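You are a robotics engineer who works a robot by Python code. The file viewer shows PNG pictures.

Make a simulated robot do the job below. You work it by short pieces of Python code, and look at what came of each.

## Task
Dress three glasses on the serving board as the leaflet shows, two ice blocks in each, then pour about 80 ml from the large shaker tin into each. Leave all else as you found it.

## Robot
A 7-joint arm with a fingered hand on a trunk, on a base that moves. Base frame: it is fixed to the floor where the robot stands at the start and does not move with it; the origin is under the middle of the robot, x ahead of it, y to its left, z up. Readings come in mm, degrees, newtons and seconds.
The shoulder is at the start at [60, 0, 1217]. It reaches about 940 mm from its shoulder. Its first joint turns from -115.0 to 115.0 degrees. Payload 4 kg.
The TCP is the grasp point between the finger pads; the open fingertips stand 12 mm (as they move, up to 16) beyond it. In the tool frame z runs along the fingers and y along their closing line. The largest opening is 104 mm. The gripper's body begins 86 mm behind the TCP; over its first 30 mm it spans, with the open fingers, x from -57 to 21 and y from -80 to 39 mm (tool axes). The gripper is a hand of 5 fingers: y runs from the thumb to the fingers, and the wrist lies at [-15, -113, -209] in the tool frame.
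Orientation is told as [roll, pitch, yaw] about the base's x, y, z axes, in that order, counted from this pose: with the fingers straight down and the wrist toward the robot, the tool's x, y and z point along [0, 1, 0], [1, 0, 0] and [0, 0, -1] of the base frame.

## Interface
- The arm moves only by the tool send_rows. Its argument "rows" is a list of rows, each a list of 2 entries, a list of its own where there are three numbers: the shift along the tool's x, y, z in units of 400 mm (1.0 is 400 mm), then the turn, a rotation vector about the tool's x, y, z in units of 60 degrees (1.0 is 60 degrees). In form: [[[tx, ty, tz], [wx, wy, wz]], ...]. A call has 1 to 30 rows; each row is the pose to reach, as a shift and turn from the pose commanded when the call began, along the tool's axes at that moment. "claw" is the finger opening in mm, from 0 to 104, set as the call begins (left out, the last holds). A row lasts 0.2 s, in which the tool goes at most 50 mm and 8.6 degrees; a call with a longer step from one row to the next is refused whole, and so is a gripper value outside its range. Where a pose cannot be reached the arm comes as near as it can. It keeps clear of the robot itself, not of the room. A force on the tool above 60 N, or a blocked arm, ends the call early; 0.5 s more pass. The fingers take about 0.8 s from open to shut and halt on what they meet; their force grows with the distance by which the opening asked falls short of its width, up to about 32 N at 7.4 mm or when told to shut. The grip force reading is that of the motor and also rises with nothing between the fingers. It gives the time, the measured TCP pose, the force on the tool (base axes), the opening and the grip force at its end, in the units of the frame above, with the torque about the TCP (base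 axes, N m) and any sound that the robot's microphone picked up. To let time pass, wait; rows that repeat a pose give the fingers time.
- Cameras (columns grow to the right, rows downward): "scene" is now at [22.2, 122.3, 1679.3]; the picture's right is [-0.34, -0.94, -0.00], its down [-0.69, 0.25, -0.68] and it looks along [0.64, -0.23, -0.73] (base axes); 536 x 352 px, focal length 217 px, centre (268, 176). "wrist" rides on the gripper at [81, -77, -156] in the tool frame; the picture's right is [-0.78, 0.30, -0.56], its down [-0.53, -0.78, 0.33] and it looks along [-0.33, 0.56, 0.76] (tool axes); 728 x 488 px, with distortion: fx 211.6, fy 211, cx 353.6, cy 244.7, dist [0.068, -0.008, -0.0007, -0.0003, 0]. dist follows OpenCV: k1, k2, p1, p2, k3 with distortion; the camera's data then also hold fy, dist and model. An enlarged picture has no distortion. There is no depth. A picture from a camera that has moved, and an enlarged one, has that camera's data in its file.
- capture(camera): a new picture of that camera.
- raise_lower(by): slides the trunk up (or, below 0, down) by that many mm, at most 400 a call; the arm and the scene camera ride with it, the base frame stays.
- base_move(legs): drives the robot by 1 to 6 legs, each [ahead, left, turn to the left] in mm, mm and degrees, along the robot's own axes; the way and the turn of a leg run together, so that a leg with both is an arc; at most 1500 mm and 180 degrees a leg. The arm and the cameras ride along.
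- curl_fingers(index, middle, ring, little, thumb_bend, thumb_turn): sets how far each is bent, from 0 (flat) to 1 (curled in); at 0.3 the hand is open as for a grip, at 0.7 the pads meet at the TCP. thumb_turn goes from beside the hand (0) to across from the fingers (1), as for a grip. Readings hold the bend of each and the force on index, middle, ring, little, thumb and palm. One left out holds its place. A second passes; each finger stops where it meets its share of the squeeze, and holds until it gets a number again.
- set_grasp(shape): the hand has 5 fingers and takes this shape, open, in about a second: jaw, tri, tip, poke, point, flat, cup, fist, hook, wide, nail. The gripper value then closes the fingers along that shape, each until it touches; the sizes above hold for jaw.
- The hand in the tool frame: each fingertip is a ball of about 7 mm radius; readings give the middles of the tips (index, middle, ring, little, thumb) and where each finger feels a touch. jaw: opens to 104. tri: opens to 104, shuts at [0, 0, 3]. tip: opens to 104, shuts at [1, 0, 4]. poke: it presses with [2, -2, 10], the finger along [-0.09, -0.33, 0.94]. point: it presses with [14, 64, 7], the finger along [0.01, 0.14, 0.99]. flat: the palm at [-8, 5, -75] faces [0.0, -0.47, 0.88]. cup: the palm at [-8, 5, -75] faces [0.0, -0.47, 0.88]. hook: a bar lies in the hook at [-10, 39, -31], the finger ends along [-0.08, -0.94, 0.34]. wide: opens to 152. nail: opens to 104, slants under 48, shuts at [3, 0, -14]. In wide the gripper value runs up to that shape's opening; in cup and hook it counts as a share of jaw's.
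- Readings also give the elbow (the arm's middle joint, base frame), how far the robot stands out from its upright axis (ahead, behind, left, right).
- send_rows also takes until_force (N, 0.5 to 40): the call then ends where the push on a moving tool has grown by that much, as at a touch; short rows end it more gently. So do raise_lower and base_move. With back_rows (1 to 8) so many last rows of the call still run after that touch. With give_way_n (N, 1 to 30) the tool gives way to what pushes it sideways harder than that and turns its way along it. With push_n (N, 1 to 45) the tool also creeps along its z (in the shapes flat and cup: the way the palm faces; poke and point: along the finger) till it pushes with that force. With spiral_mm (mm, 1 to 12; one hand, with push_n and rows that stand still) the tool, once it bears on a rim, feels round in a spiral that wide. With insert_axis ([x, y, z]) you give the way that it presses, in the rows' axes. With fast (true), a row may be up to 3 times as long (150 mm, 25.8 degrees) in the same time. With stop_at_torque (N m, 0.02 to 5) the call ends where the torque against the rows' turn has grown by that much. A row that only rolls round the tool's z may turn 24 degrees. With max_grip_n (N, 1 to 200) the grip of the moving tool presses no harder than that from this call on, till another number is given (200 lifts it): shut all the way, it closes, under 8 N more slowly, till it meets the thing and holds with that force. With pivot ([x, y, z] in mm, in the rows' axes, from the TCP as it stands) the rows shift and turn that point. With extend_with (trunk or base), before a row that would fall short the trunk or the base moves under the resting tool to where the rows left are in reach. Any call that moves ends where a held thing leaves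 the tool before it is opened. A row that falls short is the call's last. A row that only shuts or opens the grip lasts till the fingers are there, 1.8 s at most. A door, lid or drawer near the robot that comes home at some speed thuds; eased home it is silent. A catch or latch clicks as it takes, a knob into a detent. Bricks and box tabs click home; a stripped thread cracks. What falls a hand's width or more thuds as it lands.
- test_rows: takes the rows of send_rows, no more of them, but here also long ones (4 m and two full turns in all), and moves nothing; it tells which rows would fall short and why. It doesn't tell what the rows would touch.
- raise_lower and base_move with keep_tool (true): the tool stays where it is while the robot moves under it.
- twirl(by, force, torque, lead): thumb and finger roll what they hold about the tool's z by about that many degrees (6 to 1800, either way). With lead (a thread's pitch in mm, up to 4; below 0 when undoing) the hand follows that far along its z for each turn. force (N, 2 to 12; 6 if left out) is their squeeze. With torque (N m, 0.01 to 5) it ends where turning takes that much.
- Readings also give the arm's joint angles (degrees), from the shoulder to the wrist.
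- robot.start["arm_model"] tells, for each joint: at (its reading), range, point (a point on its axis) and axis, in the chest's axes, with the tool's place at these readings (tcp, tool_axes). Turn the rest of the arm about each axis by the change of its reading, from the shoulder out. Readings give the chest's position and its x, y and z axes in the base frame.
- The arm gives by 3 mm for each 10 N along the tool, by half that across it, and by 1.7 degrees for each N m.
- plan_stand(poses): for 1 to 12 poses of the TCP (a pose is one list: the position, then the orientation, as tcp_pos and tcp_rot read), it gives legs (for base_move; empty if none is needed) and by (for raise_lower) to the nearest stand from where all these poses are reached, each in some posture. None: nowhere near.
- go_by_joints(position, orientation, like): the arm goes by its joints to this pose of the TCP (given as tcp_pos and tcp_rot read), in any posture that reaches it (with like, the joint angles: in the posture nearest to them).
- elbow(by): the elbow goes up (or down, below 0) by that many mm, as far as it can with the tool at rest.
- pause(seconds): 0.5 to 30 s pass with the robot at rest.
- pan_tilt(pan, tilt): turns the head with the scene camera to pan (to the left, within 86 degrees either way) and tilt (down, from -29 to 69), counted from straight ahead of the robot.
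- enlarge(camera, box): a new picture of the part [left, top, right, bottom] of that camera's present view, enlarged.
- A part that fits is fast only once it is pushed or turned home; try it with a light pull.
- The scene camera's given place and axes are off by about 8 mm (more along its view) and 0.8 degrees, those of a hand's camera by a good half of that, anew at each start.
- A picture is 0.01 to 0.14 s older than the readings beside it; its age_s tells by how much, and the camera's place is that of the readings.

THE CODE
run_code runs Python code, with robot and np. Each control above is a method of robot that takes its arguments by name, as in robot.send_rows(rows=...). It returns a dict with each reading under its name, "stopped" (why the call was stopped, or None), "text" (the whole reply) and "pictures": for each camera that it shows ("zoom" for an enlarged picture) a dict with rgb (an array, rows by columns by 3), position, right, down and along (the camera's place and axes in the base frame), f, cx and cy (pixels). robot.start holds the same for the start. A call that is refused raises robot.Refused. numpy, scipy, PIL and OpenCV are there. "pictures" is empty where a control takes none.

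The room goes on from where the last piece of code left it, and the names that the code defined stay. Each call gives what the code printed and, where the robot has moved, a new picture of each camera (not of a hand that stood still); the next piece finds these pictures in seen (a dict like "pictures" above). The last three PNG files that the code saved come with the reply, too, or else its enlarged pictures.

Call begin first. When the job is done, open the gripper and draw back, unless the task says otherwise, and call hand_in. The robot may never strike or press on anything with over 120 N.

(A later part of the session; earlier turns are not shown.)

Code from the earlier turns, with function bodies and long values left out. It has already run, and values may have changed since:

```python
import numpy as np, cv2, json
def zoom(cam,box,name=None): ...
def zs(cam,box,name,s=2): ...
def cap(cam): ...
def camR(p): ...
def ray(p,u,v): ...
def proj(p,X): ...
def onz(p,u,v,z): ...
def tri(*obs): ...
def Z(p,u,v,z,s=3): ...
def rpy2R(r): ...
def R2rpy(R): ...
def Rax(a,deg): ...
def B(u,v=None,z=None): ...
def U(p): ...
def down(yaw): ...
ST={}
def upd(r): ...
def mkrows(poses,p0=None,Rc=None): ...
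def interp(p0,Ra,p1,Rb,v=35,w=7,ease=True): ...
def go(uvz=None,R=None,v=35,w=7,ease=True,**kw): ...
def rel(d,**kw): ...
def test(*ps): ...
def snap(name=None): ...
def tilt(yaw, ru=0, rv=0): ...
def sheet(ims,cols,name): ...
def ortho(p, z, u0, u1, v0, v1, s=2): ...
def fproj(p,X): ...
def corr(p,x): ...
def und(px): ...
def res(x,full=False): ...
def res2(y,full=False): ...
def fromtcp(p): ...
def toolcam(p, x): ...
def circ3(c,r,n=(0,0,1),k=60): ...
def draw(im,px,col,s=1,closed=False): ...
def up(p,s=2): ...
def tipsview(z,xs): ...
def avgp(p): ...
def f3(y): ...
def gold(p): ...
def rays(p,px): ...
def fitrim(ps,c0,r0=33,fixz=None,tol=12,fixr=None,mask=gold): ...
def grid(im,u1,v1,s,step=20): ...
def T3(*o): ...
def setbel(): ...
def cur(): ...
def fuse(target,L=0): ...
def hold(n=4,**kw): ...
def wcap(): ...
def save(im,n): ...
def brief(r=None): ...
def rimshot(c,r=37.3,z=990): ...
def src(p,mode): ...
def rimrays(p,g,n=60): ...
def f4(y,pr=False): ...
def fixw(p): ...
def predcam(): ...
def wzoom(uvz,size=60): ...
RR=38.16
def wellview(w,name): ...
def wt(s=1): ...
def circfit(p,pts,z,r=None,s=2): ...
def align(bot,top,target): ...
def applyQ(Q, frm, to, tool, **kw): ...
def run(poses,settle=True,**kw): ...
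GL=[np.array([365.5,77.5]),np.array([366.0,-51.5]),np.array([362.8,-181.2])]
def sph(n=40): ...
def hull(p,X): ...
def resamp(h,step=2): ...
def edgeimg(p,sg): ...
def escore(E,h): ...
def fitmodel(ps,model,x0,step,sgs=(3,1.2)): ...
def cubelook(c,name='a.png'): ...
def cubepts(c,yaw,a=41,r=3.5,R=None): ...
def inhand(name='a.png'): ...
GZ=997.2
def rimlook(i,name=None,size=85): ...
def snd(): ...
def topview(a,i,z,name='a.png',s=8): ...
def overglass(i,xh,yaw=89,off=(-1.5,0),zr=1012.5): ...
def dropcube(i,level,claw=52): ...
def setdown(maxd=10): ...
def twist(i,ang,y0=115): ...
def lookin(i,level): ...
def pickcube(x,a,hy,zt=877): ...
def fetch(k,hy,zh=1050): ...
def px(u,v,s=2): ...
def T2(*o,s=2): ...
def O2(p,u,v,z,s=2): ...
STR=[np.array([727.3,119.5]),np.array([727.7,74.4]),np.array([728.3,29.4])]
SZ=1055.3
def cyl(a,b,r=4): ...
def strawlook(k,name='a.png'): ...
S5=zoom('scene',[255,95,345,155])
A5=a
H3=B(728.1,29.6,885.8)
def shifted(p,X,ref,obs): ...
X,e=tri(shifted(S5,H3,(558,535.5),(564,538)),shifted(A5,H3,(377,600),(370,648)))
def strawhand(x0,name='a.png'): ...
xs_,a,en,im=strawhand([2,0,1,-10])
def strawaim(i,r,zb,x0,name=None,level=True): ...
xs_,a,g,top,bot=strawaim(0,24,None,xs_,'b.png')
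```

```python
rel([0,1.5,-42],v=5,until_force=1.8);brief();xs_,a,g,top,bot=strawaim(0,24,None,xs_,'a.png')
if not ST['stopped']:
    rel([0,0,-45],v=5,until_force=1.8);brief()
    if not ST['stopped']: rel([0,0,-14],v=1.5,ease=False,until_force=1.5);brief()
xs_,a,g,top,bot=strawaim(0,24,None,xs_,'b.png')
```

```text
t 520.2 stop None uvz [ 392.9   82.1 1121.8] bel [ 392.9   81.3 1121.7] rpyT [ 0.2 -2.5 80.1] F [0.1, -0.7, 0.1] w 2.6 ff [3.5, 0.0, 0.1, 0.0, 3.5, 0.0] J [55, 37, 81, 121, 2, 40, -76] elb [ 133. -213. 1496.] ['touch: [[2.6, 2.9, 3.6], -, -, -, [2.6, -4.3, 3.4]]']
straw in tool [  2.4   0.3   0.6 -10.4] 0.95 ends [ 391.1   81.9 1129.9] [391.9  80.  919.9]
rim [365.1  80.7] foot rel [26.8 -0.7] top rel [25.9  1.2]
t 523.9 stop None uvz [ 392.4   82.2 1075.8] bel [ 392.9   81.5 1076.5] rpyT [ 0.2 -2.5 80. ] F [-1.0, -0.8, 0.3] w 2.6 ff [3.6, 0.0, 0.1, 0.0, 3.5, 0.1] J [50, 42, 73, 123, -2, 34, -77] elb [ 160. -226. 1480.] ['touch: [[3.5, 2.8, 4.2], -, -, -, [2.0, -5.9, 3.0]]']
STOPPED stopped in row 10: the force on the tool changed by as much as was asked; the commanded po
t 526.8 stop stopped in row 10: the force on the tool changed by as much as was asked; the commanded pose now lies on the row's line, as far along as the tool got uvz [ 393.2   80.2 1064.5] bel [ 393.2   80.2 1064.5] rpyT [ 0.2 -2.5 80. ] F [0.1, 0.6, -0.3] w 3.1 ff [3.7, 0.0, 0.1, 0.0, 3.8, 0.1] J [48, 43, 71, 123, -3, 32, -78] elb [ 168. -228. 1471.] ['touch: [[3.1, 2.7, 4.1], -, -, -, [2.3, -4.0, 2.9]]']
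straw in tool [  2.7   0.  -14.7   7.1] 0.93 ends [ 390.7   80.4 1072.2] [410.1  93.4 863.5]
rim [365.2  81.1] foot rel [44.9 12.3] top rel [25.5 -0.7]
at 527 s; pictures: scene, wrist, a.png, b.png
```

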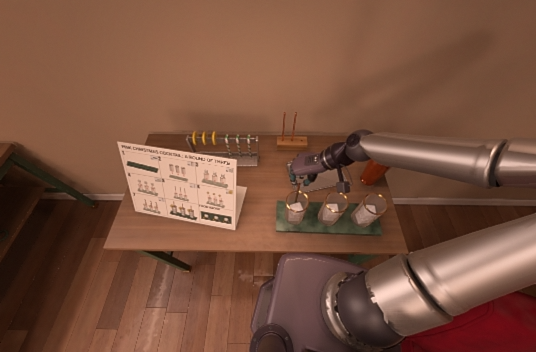

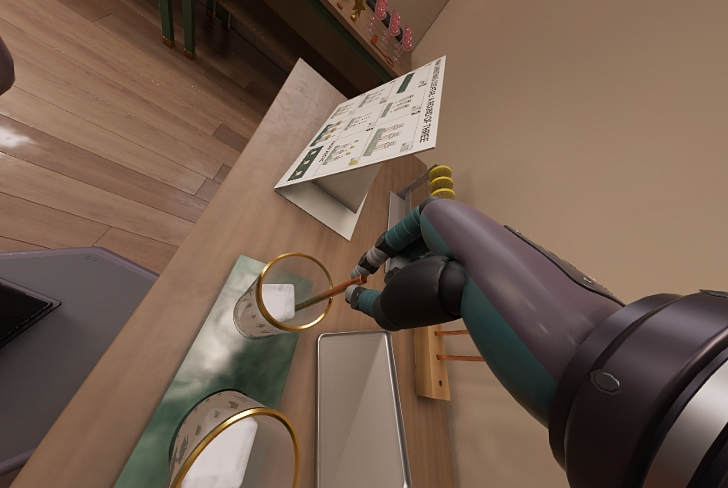

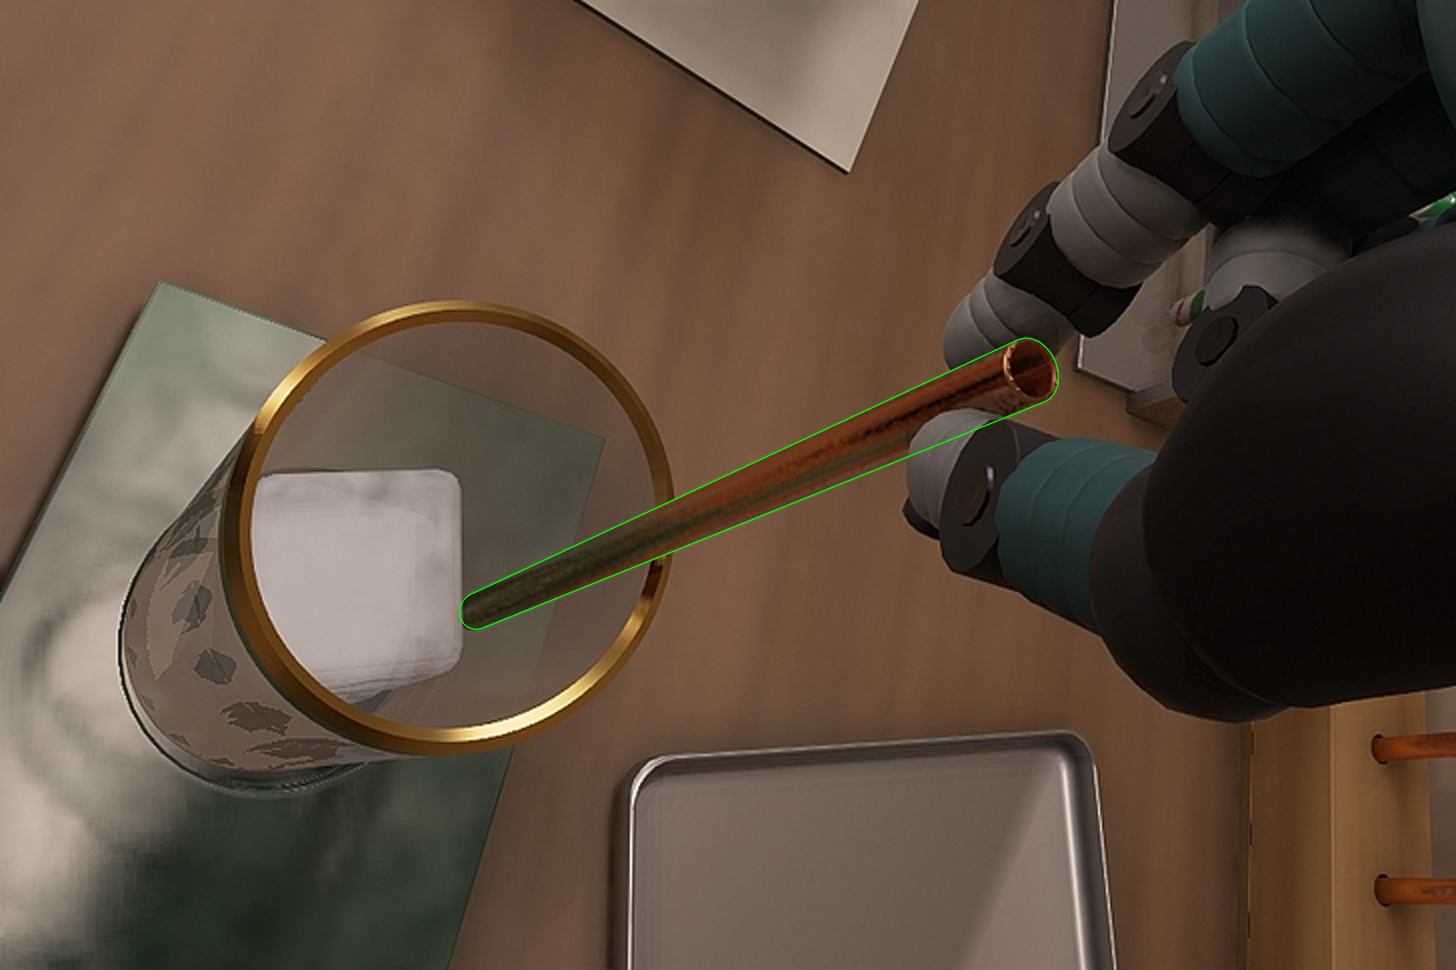

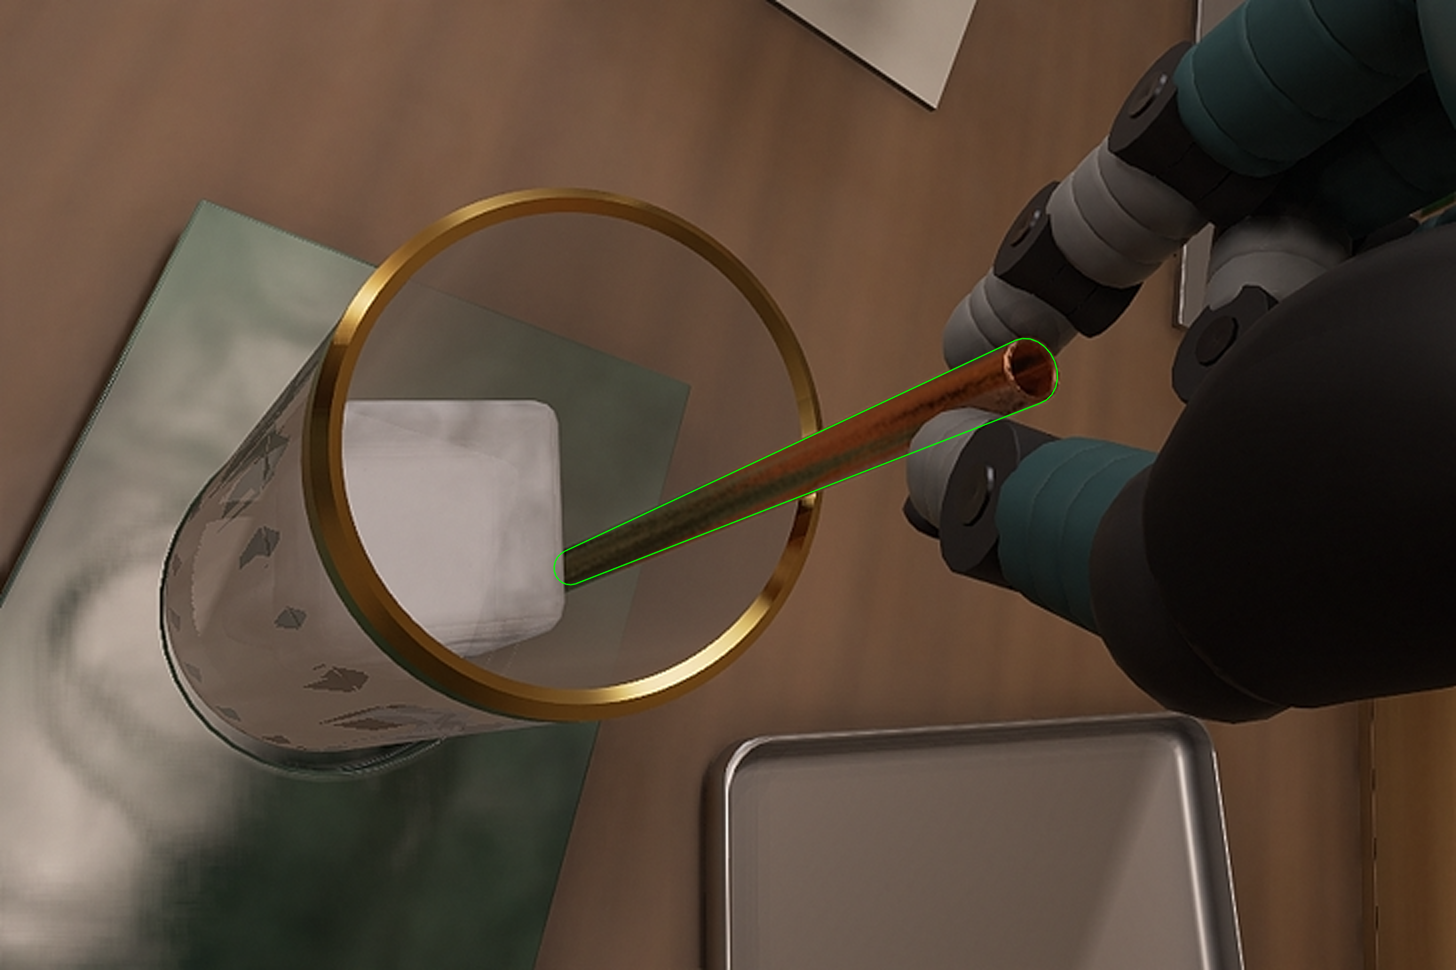

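```python
rel([0,0,-1]);rel([7.5,0,0],v=2.5);brief()
hold(5,claw=24);rel([0,0,35],v=10);brief()
def strawcheck(i,name='a.png'):
    go([*(GL[i]+[105,40]),1110],down(89));a=wzoom([GL[i][0]+12,GL[i][1],970],100);save(up(a),name);return a
a=strawcheck(0);topview(a,0,1072,'b.png');S5=zoom('scene',[270,165,400,245]);save(up(S5),'c.png')
```

```text
t 528.9 stop None uvz [ 398.8   80.9 1061.3] bel [ 400.4   80.2 1062.3] rpyT [ 0.2 -2.5 80.1] F [-0.2, 0.1, 1.7] w 1.5 ff [3.3, 0.0, 0.1, 0.0, 3.4, 0.1] J [47, 44, 70, 122, -4, 32, -78] elb [ 174. -227. 1470.] ['touch: [[2.3, 3.2, 4.2], -, -, -, [1.4, -4.4, 4.3]]']
t 532.8 stop None uvz [ 401.7   80.8 1097.6] bel [ 400.8   80.4 1097.4] rpyT [ 0.2 -2.5 80. ] F [0.6, 0.9, -0.1] w 23.9 ff [0.0, 0.0, 0.0, 0.0, 0.0, 0.1] J [51, 40, 76, 120, -1, 37, -76] elb [ 153. -222. 1488.] []
at 535 s; pictures: scene, wrist, a.png, b.png, c.png
```

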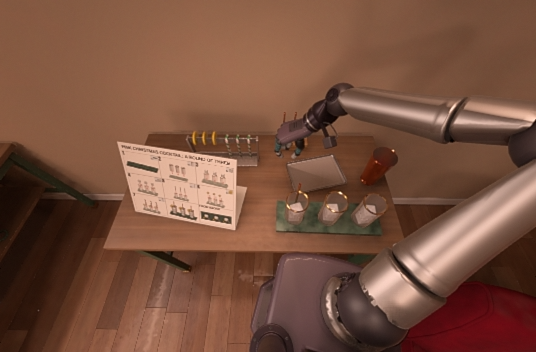

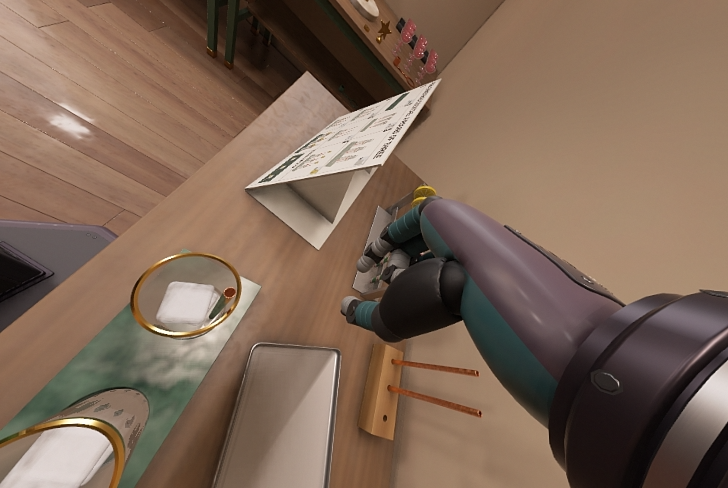

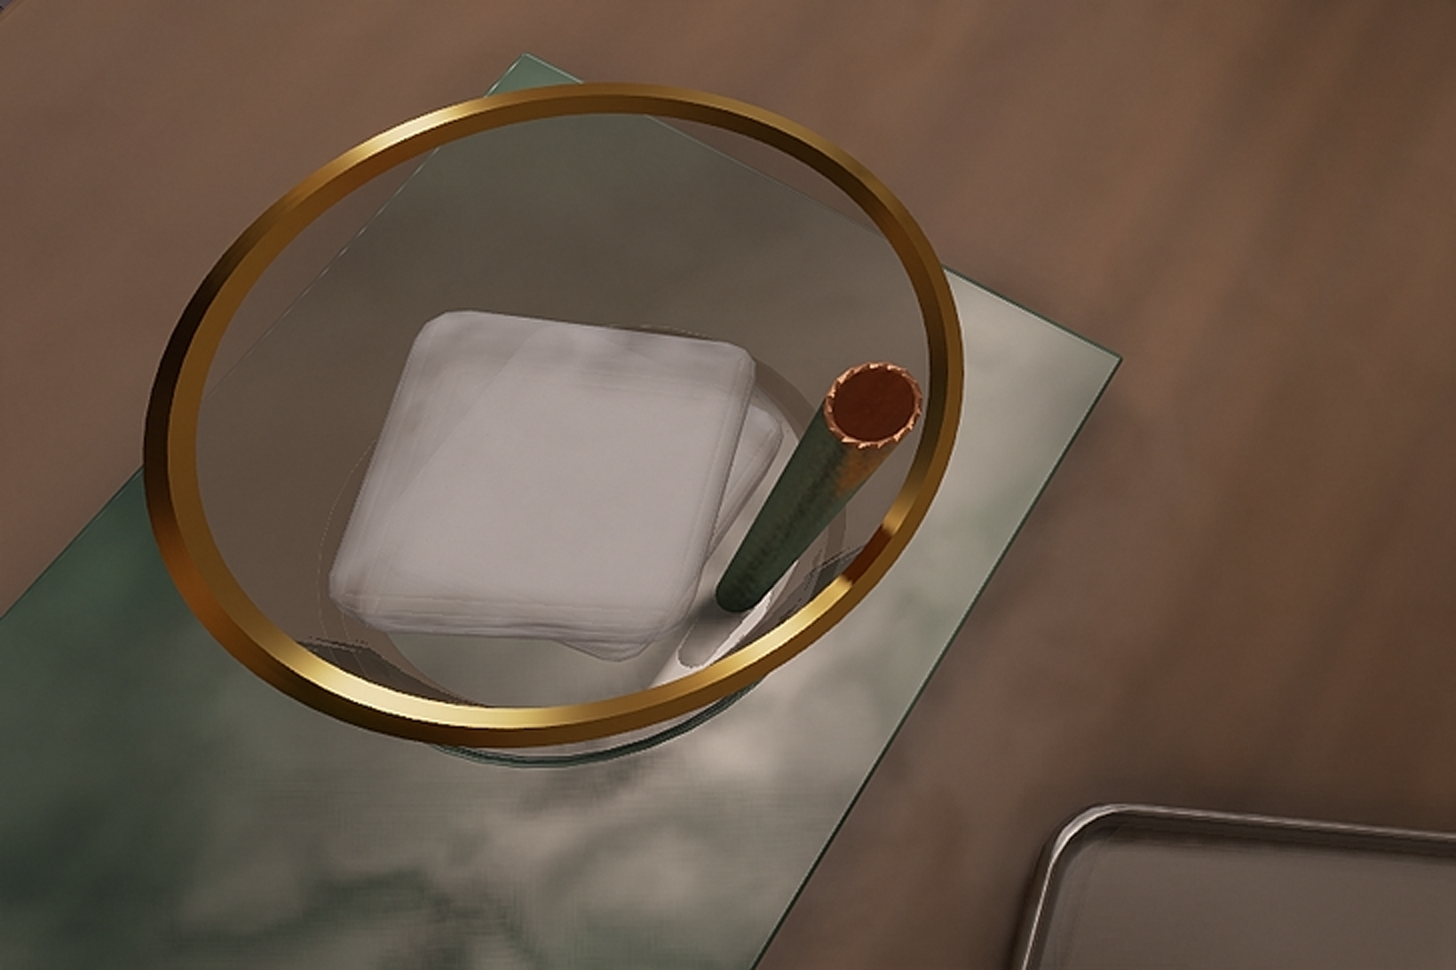

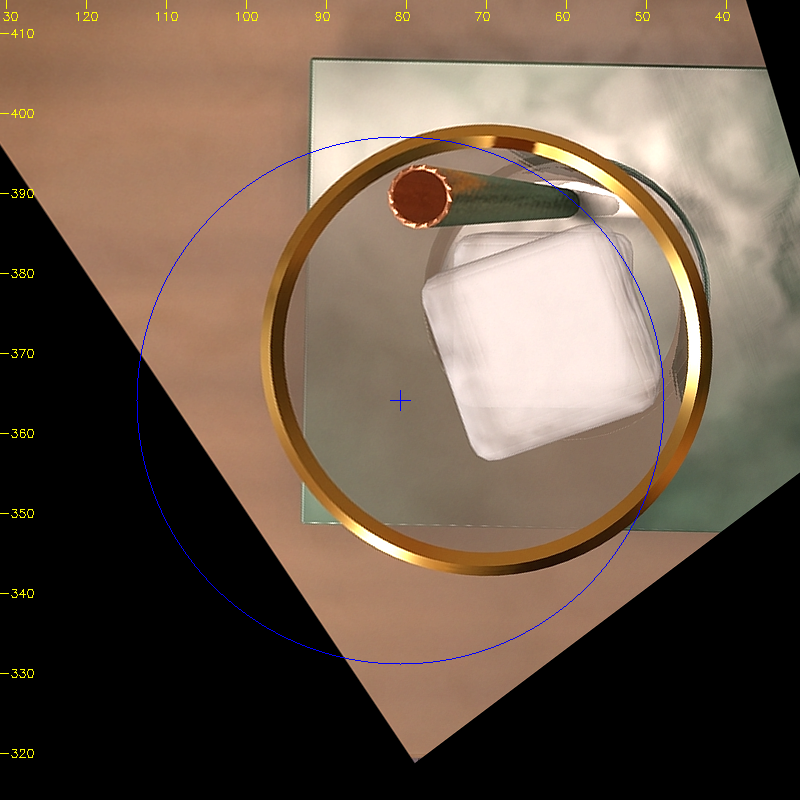

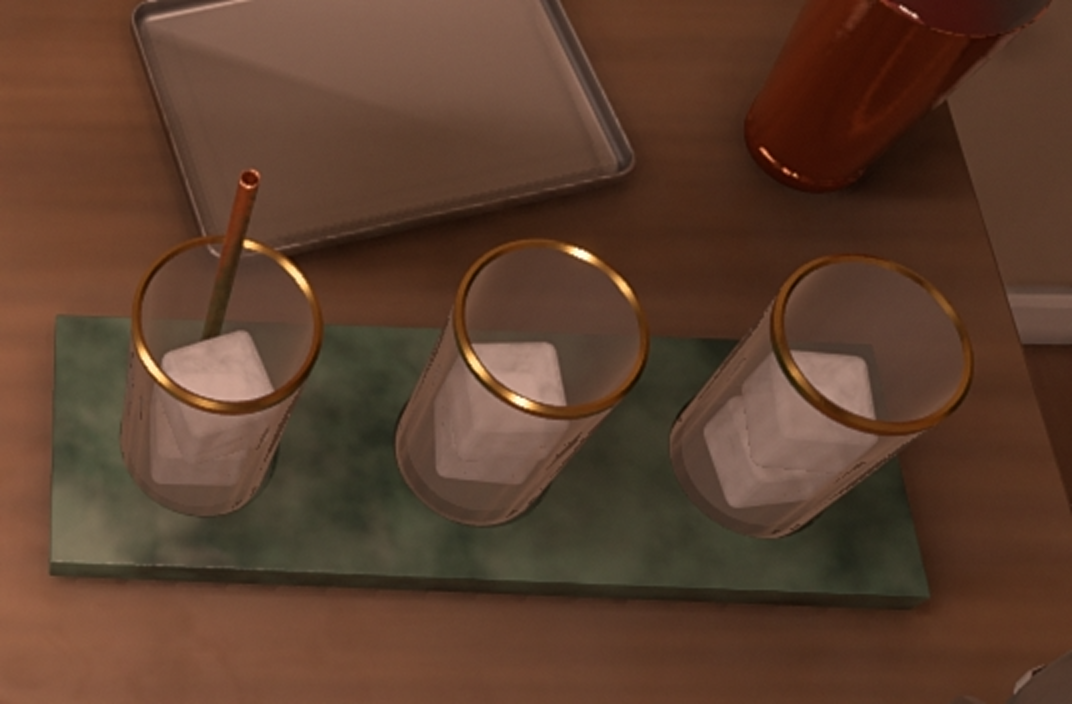

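```python
def fetchstraw(k):
    p=U(cur()[0]);go([max(p[0],480),p[1],1130]);go([690,STR[k][1],1110],down(0),claw=28);go([*STR[k],1085],down(0),v=15);upd(robot.pause(seconds=.5))
    x,a=strawlook(k)
    p=U(cur()[0])+np.array([x[0],x[1]-0.3,1047])-U(a['tool'][0]);r=go(p,v=8,until_force=2);upd(robot.pause(seconds=.5))
    if r['stopped']: return False
    for it in range(3):
        x,a=strawlook(k);t,R=a['tool'];e=R.T@(B(x[0],x[1],SZ)-t)
        if abs(e[0]-0.3)<0.8 and abs(e[1])<1.5: break
        rel(U(R@np.array([e[0]-0.3,e[1],0])));upd(robot.pause(seconds=.5))
    hold(8,claw=0,max_grip_n=5);brief()
    if min(ST['finger forces'][0],ST['finger forces'][4])<2: return False
    r=rel([0,0,52],v=6,until_force=3);brief();return not r['stopped']
def carrystraw(i,r):
    p=U(cur()[0]);go([690,p[1],1150],down(0),v=20);go([560,(p[1]+GL[i][1])/2,1240],down(45),v=20);go([GL[i][0]+80,GL[i][1],1240],down(80),v=20);go([GL[i][0]+r,GL[i][1],1224],down(80),v=15);brief()
    x=strawaim(i,r,1012,[2,0,1,-5]);x=strawaim(i,r,962,x,'b.png');x,a,g,top,bot=strawaim(i,r,None,x,'c.png');return x,g,bot
if fetchstraw(1): xs_,g,bot=carrystraw(1,26.5)
```

```text
straw [728.3  74.5 726.7  76. ] 0.95 top in tool [-0.4  1.1 30. ]
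straw [728.5  74.7 728.9  74.3] 0.97 top in tool [ 1.5 -1.  -9.2]
straw [728.9  74.6 729.4  74.3] 0.97 top in tool [ 0.   1.2 -9.1]
t 550.4 stop None uvz [ 727.1   74.2 1046.1] bel [ 727.9   74.8 1046.6] rpyT [-0.1  0.   0. ] F [0.5, -1.2, -1.0] w 2.9 ff [5.5, 0.0, 0.0, 0.1, 5.6, 0.1] J [-22, 49, -2, 74, -11, 20, 17] elb [ 318.   23. 1450.] ['touch: [[1.9, 4.0, 3.8], -, -, -, [0.8, -3.3, 3.2]]']
t 554.4 stop None uvz [ 727.5   75.3 1099.8] bel [ 727.8   74.9 1098.8] rpyT [-0.1  0.   0. ] F [0.0, 0.3, 0.9] w 2.6 ff [5.5, 0.0, 0.1, 0.1, 5.4, 0.1] J [-22, 45, 0, 72, -10, 27, 15] elb [ 302.   19. 1467.] ['touch: [[1.1, 3.7, 4.1], -, -, -, [1.5, -3.7, 3.5]]']
t 565.2 stop None uvz [ 390.9  -51.8 1223. ] bel [ 392.2  -52.  1223.8] rpyT [ 0.3 -0.4 79.9] F [0.5, -0.1, -0.3] w 2.2 ff [5.2, 0.0, 0.0, 0.0, 5.1, 0.1] J [54, 9, 47, 106, 31, 78, -110] elb [  77.  -63. 1565.] ['touch: [[0.1, 3.8, 4.2], -, -, -, [0.3, -3.8, 2.7]]']
straw in tool [ -0.5   1.5   0.1 -10.5] 0.94 ends [ 392.3  -50.8 1231.7] [ 389.1  -61.3 1022. ]
rim [366.7 -51.8] foot rel [22.3 -9.5] top rel [25.6  1. ]
straw in tool [-0.6  1.5 -0.5 -7.4] 0.93 ends [ 393.8  -52.7 1220.5] [ 395.4  -51.6 1010.5]
rim [366.9 -53.1] foot rel [28.5  1.5] top rel [26.9  0.4]
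straw in tool [-0.5  1.4 -0.9 -7.2] 0.93 ends [ 393.1  -52.  1173.1] [393.4 -50.7 963.1]
rim [366.4 -51.5] foot rel [27.   0.8] top rel [26.7 -0.4]
at 571 s; pictures: scene, wrist, a.png, b.png, c.png
```

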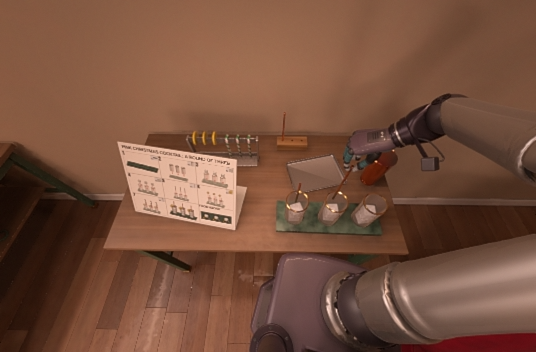

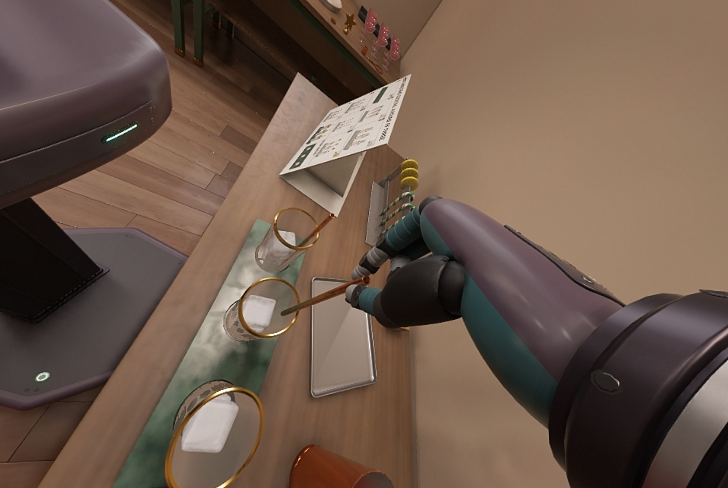

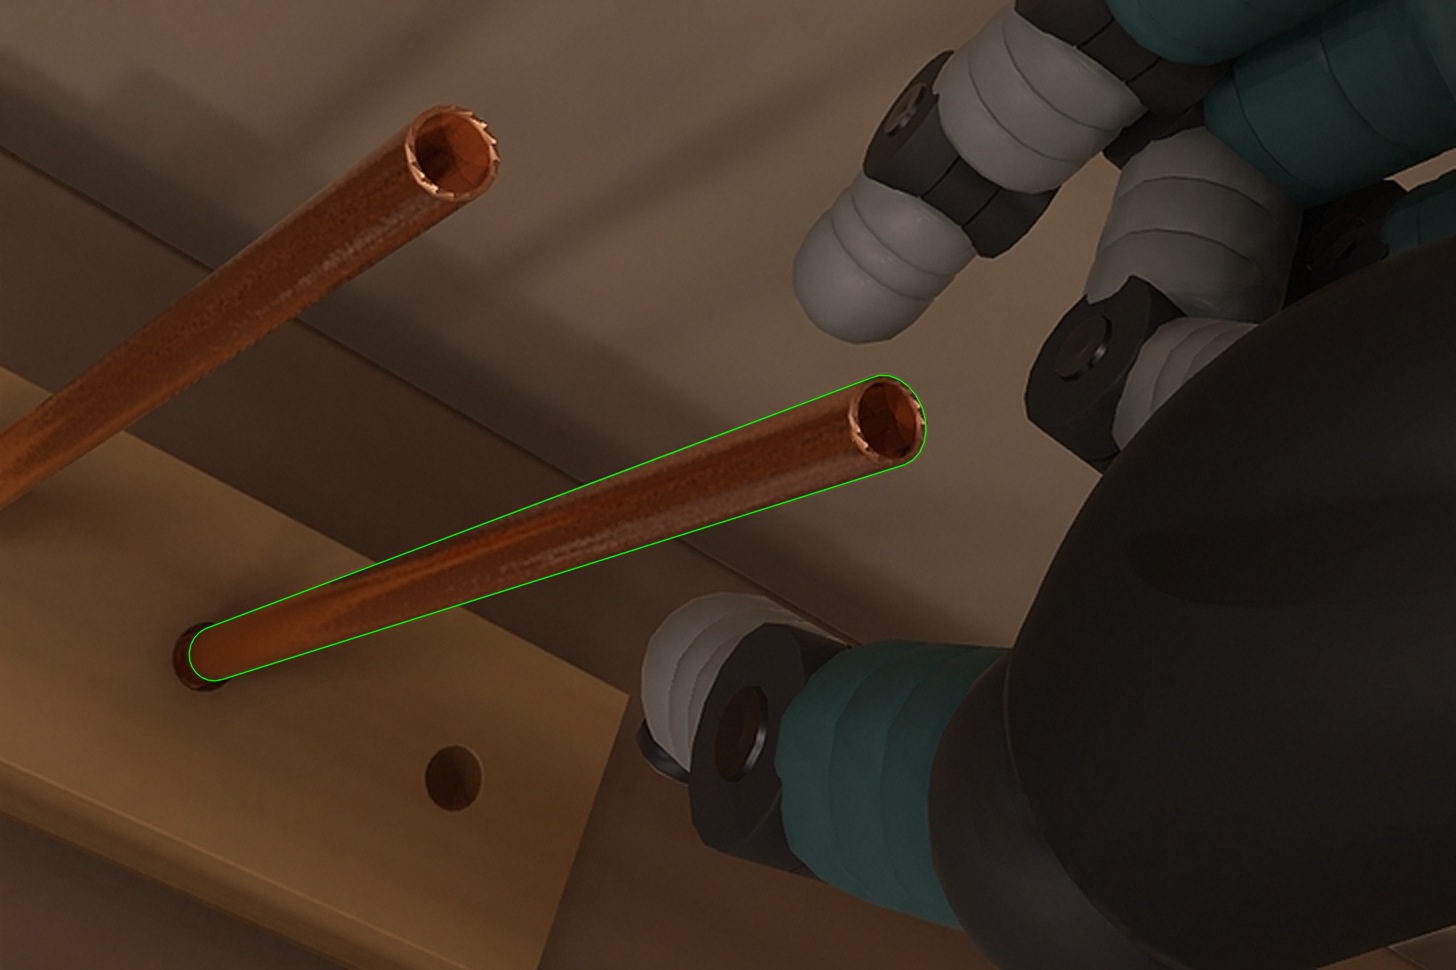

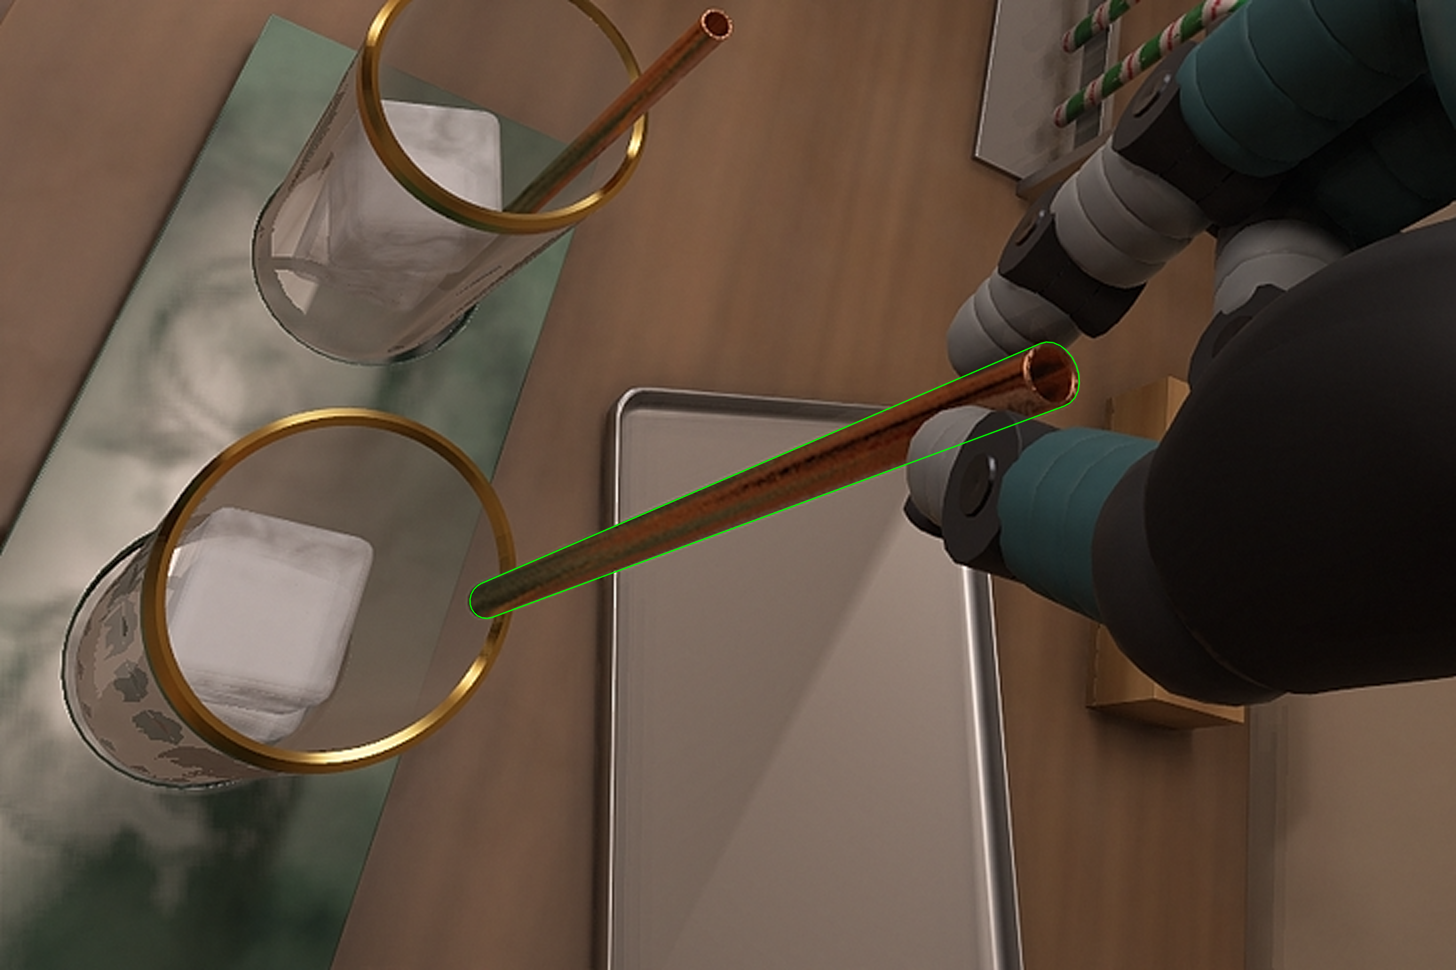

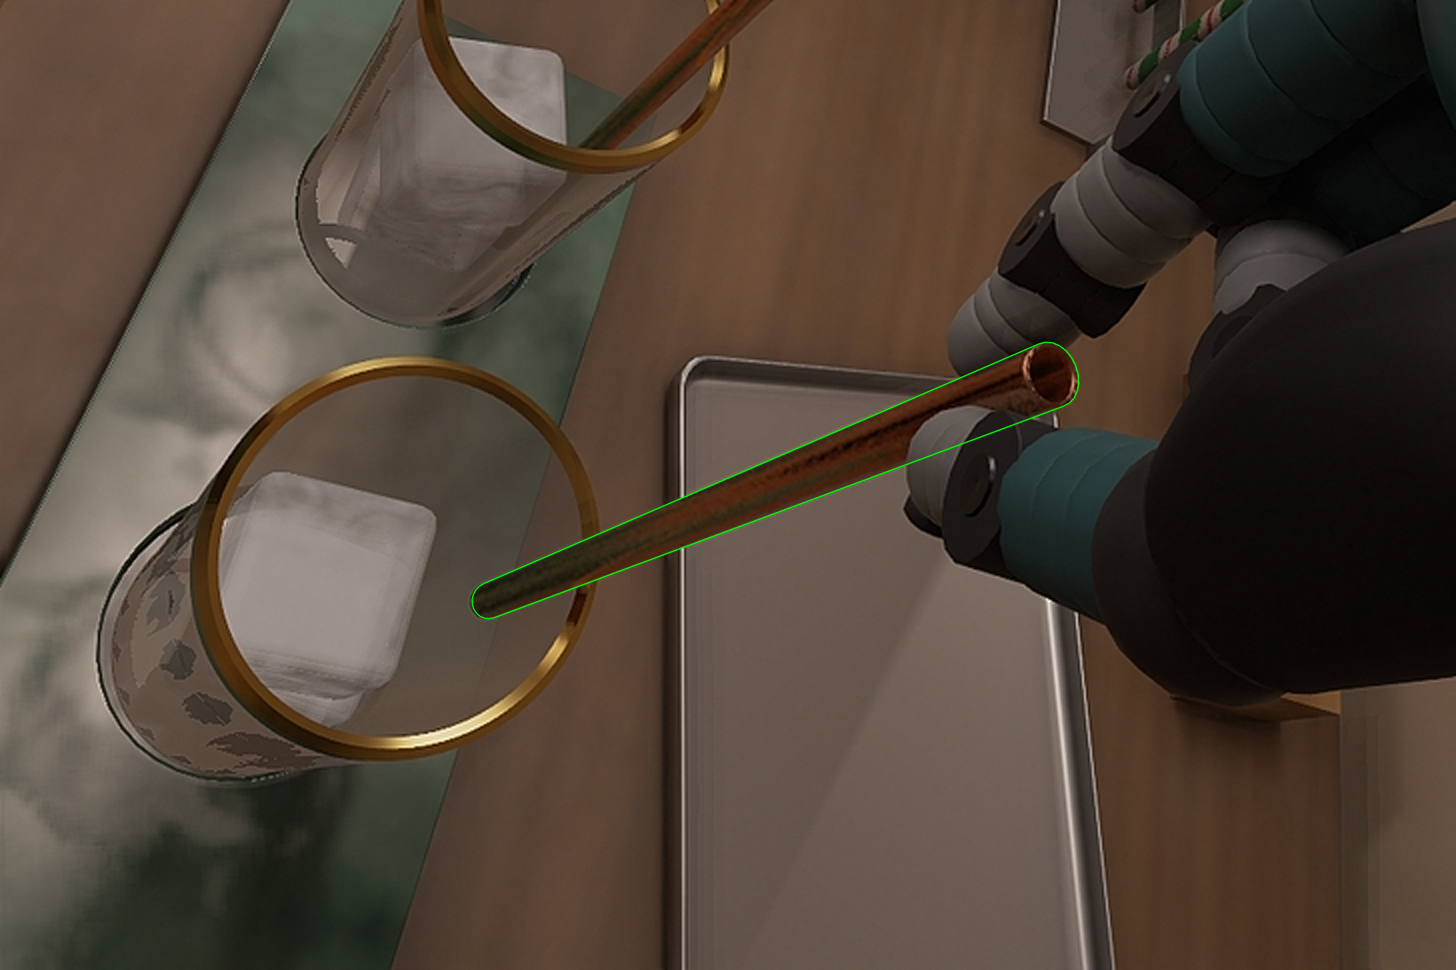

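```python
def insertstraw(i,d):
    z=cur()[0][2];r=rel([d[0],d[1],1122-z],v=5,until_force=1.8);brief()
    if r['stopped']: return
    r=rel([0,0,-50],v=4,until_force=1.8);brief()
    if r['stopped']: return
    r=rel([0,0,-13],v=1.5,ease=False,until_force=1.5);brief()
    if ST['tcp_pos'][2]>1068: return
    rel([0,0,-0.7]);rel([3,0,0],v=2);hold(5,claw=24);rel([0,0,35],v=10);brief()
    a=strawcheck(i);topview(a,i,1072,'b.png')
insertstraw(1,[0,-1])
```

```text
t 574.9 stop None uvz [ 390.5  -56.3 1122. ] bel [ 392.2  -55.  1122. ] rpyT [ 0.1 -2.7 79.8] F [-0.5, 0.9, -0.4] w 1.6 ff [5.3, 0.0, 0.0, 0.0, 5.4, 0.0] J [52, 22, 46, 114, 26, 61, -116] elb [ 115. -137. 1541.] ['touch: [[0.2, 4.3, 3.8], -, -, -, [0.5, -3.4, 4.7]]']
STOPPED stopped in row 10: the force on the tool changed by as much as was asked; the commanded po
t 577.3 stop stopped in row 10: the force on the tool changed by as much as was asked; the commanded pose now lies on the row's line, as far along as the tool got uvz [ 392.7  -55.1 1104. ] bel [ 392.7  -55.1 1104. ] rpyT [ 0.1 -2.7 80. ] F [0.9, -0.1, -0.5] w 1.8 ff [4.2, 0.0, 0.1, 0.1, 4.1, 0.0] J [51, 25, 46, 115, 25, 58, -116] elb [ 122. -148. 1538.] ['touch: [[0.7, 3.8, 4.6], -, -, -, [0.7, -3.4, 2.6]]']
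at 577 s; pictures: scene, wrist
```

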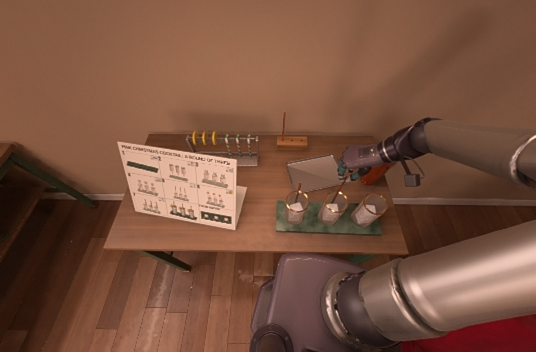

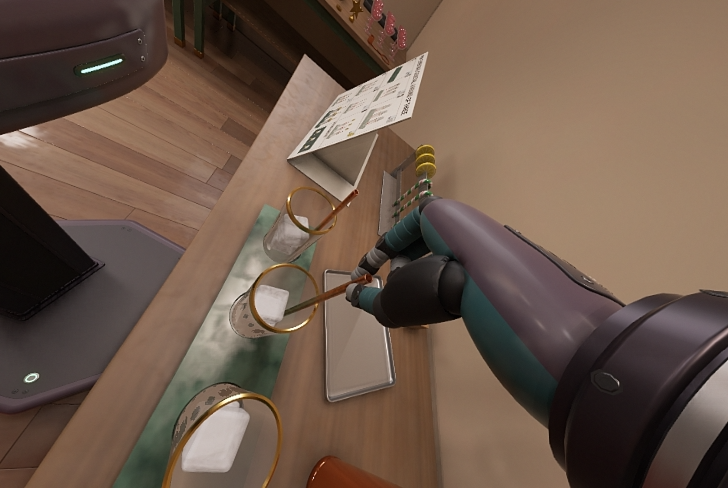

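```python
a=wzoom([385,-52,920],60);save(up(a),'a.png')
rel([0,0,6],v=3);rel([3,1,0],v=2);upd(robot.pause(seconds=.5));brief();xs_,a,g,top,bot=strawaim(1,24,None,xs_,'b.png')
```

```text
t 579.9 stop None uvz [ 394.6  -54.4 1110.8] bel [ 395.   -54.  1110.5] rpyT [ 0.1 -2.7 79.7] F [0.4, 0.3, -0.3] w 1.8 ff [4.2, 0.0, 0.0, 0.0, 4.2, 0.1] J [51, 24, 46, 114, 26, 59, -116] elb [ 119. -146. 1536.] ['touch: [[0.6, 3.6, 4.2], -, -, -, [1.4, -4.6, 3.3]]']
straw in tool [-2.6  4.3  0.3 -9.6] 0.93 ends [ 398.5  -50.8 1119.5] [394.6 -54.3 909.6]
rim [365.6 -51.9] foot rel [29.  -2.4] top rel [32.9  1. ]
at 580 s; pictures: scene, wrist, a.png, b.png
```

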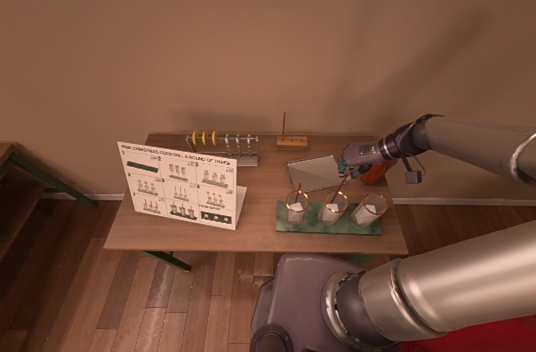

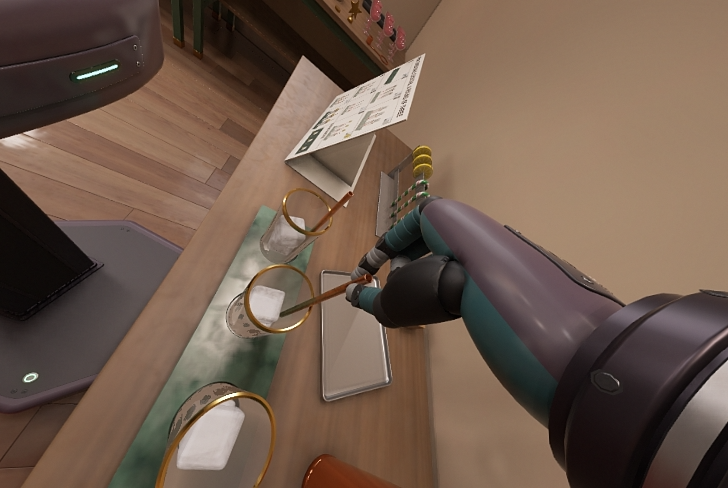

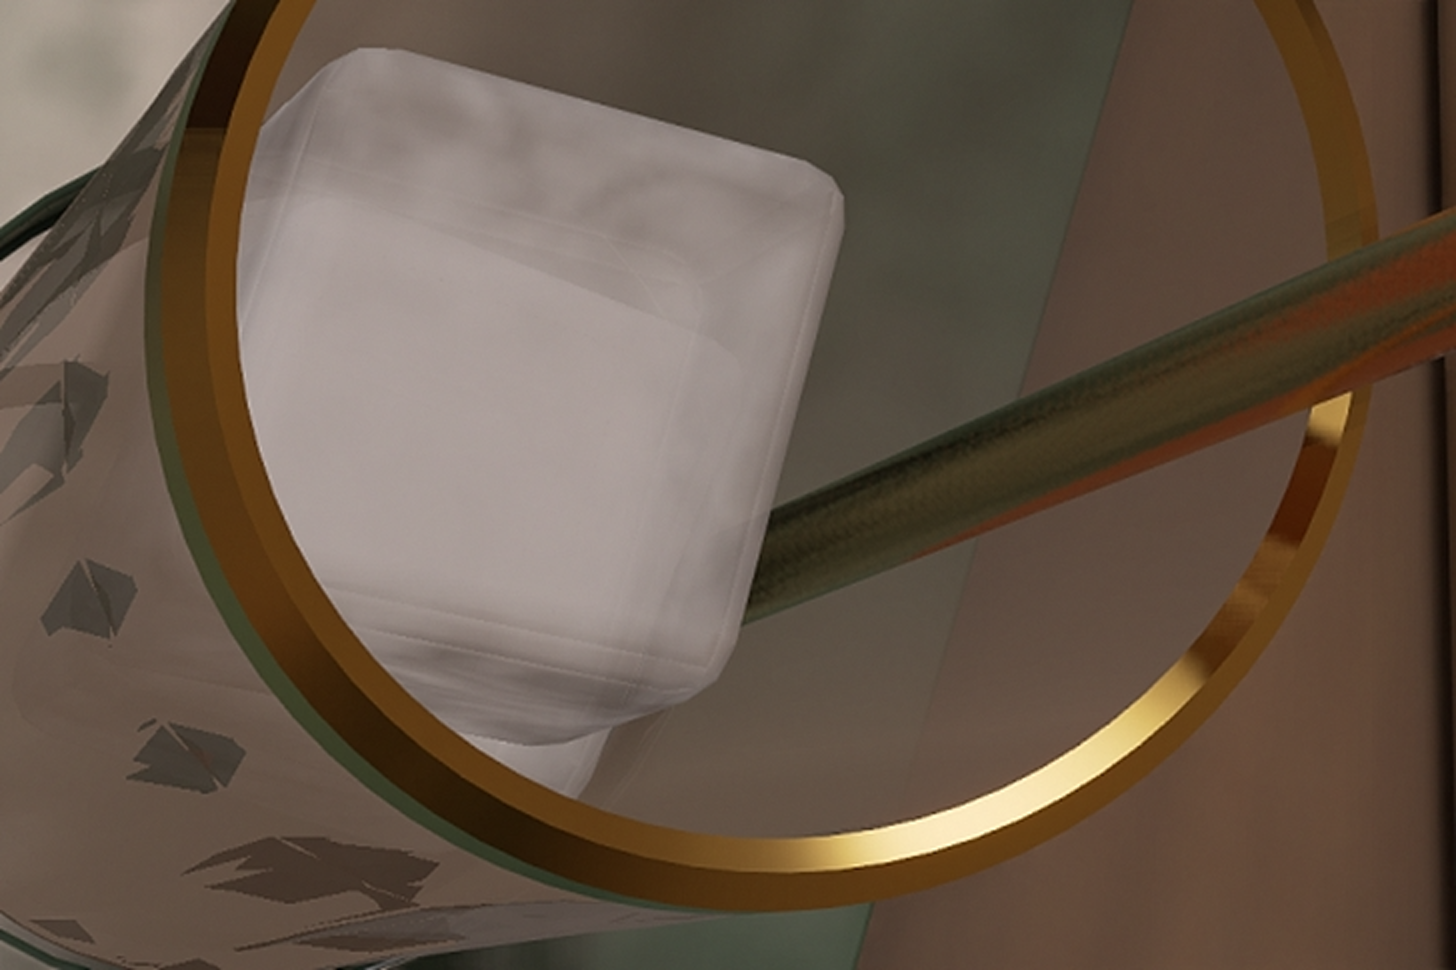

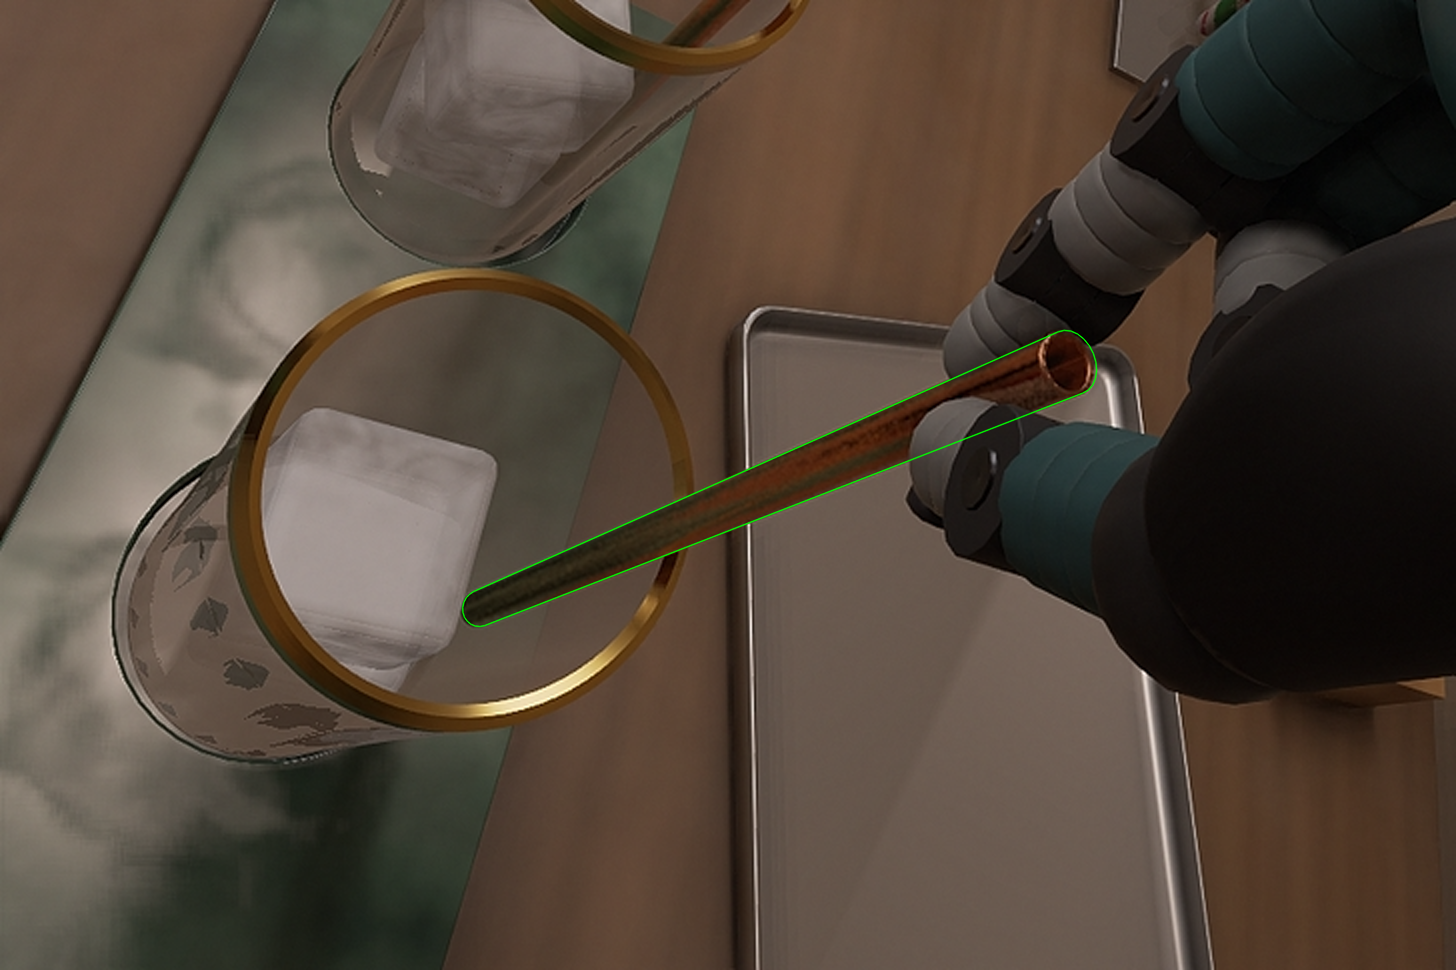

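```python
rel([1,0.5,0]);r=rel([0,0,-22],v=2,ease=False,until_force=1.5);brief()
if not r['stopped']:
    r=rel([-1.5,0,-36],v=2,ease=False,until_force=1.5);brief()
t,R=cur();a=wzoom(U(t+R@[0,0,85]),125);save(up(a),'a.png')
```

```text
t 583.3 stop None uvz [ 397.   -52.2 1090. ] bel [ 396.5  -53.  1089.1] rpyT [ 0.1 -2.7 79.7] F [0.4, -0.2, -0.9] w 1.8 ff [4.1, 0.0, 0.0, 0.0, 4.2, 0.0] J [50, 28, 45, 115, 24, 55, -116] elb [ 133. -158. 1525.] ['touch: [[1.6, 4.7, 4.6], -, -, -, [0.6, -4.1, 2.5]]']
STOPPED stopped in row 18: the force on the tool changed by as much as was asked; the commanded po
t 587.4 stop stopped in row 18: the force on the tool changed by as much as was asked; the commanded pose now lies on the row's line, as far along as the tool got uvz [ 395.9  -53.8 1061.2] bel [ 395.9  -53.8 1061.2] rpyT [ 0.1 -2.7 79.7] F [-1.2, 0.1, 0.2] w 0.0 ff [4.6, 0.0, 0.1, 0.0, 4.6, 0.1] J [48, 32, 44, 116, 23, 51, -118] elb [ 144. -178. 1515.] ['touch: [[1.3, 4.3, 4.7], -, -, -, [1.3, -3.3, 4.0]]']
at 587 s; pictures: scene, wrist, a.png
```

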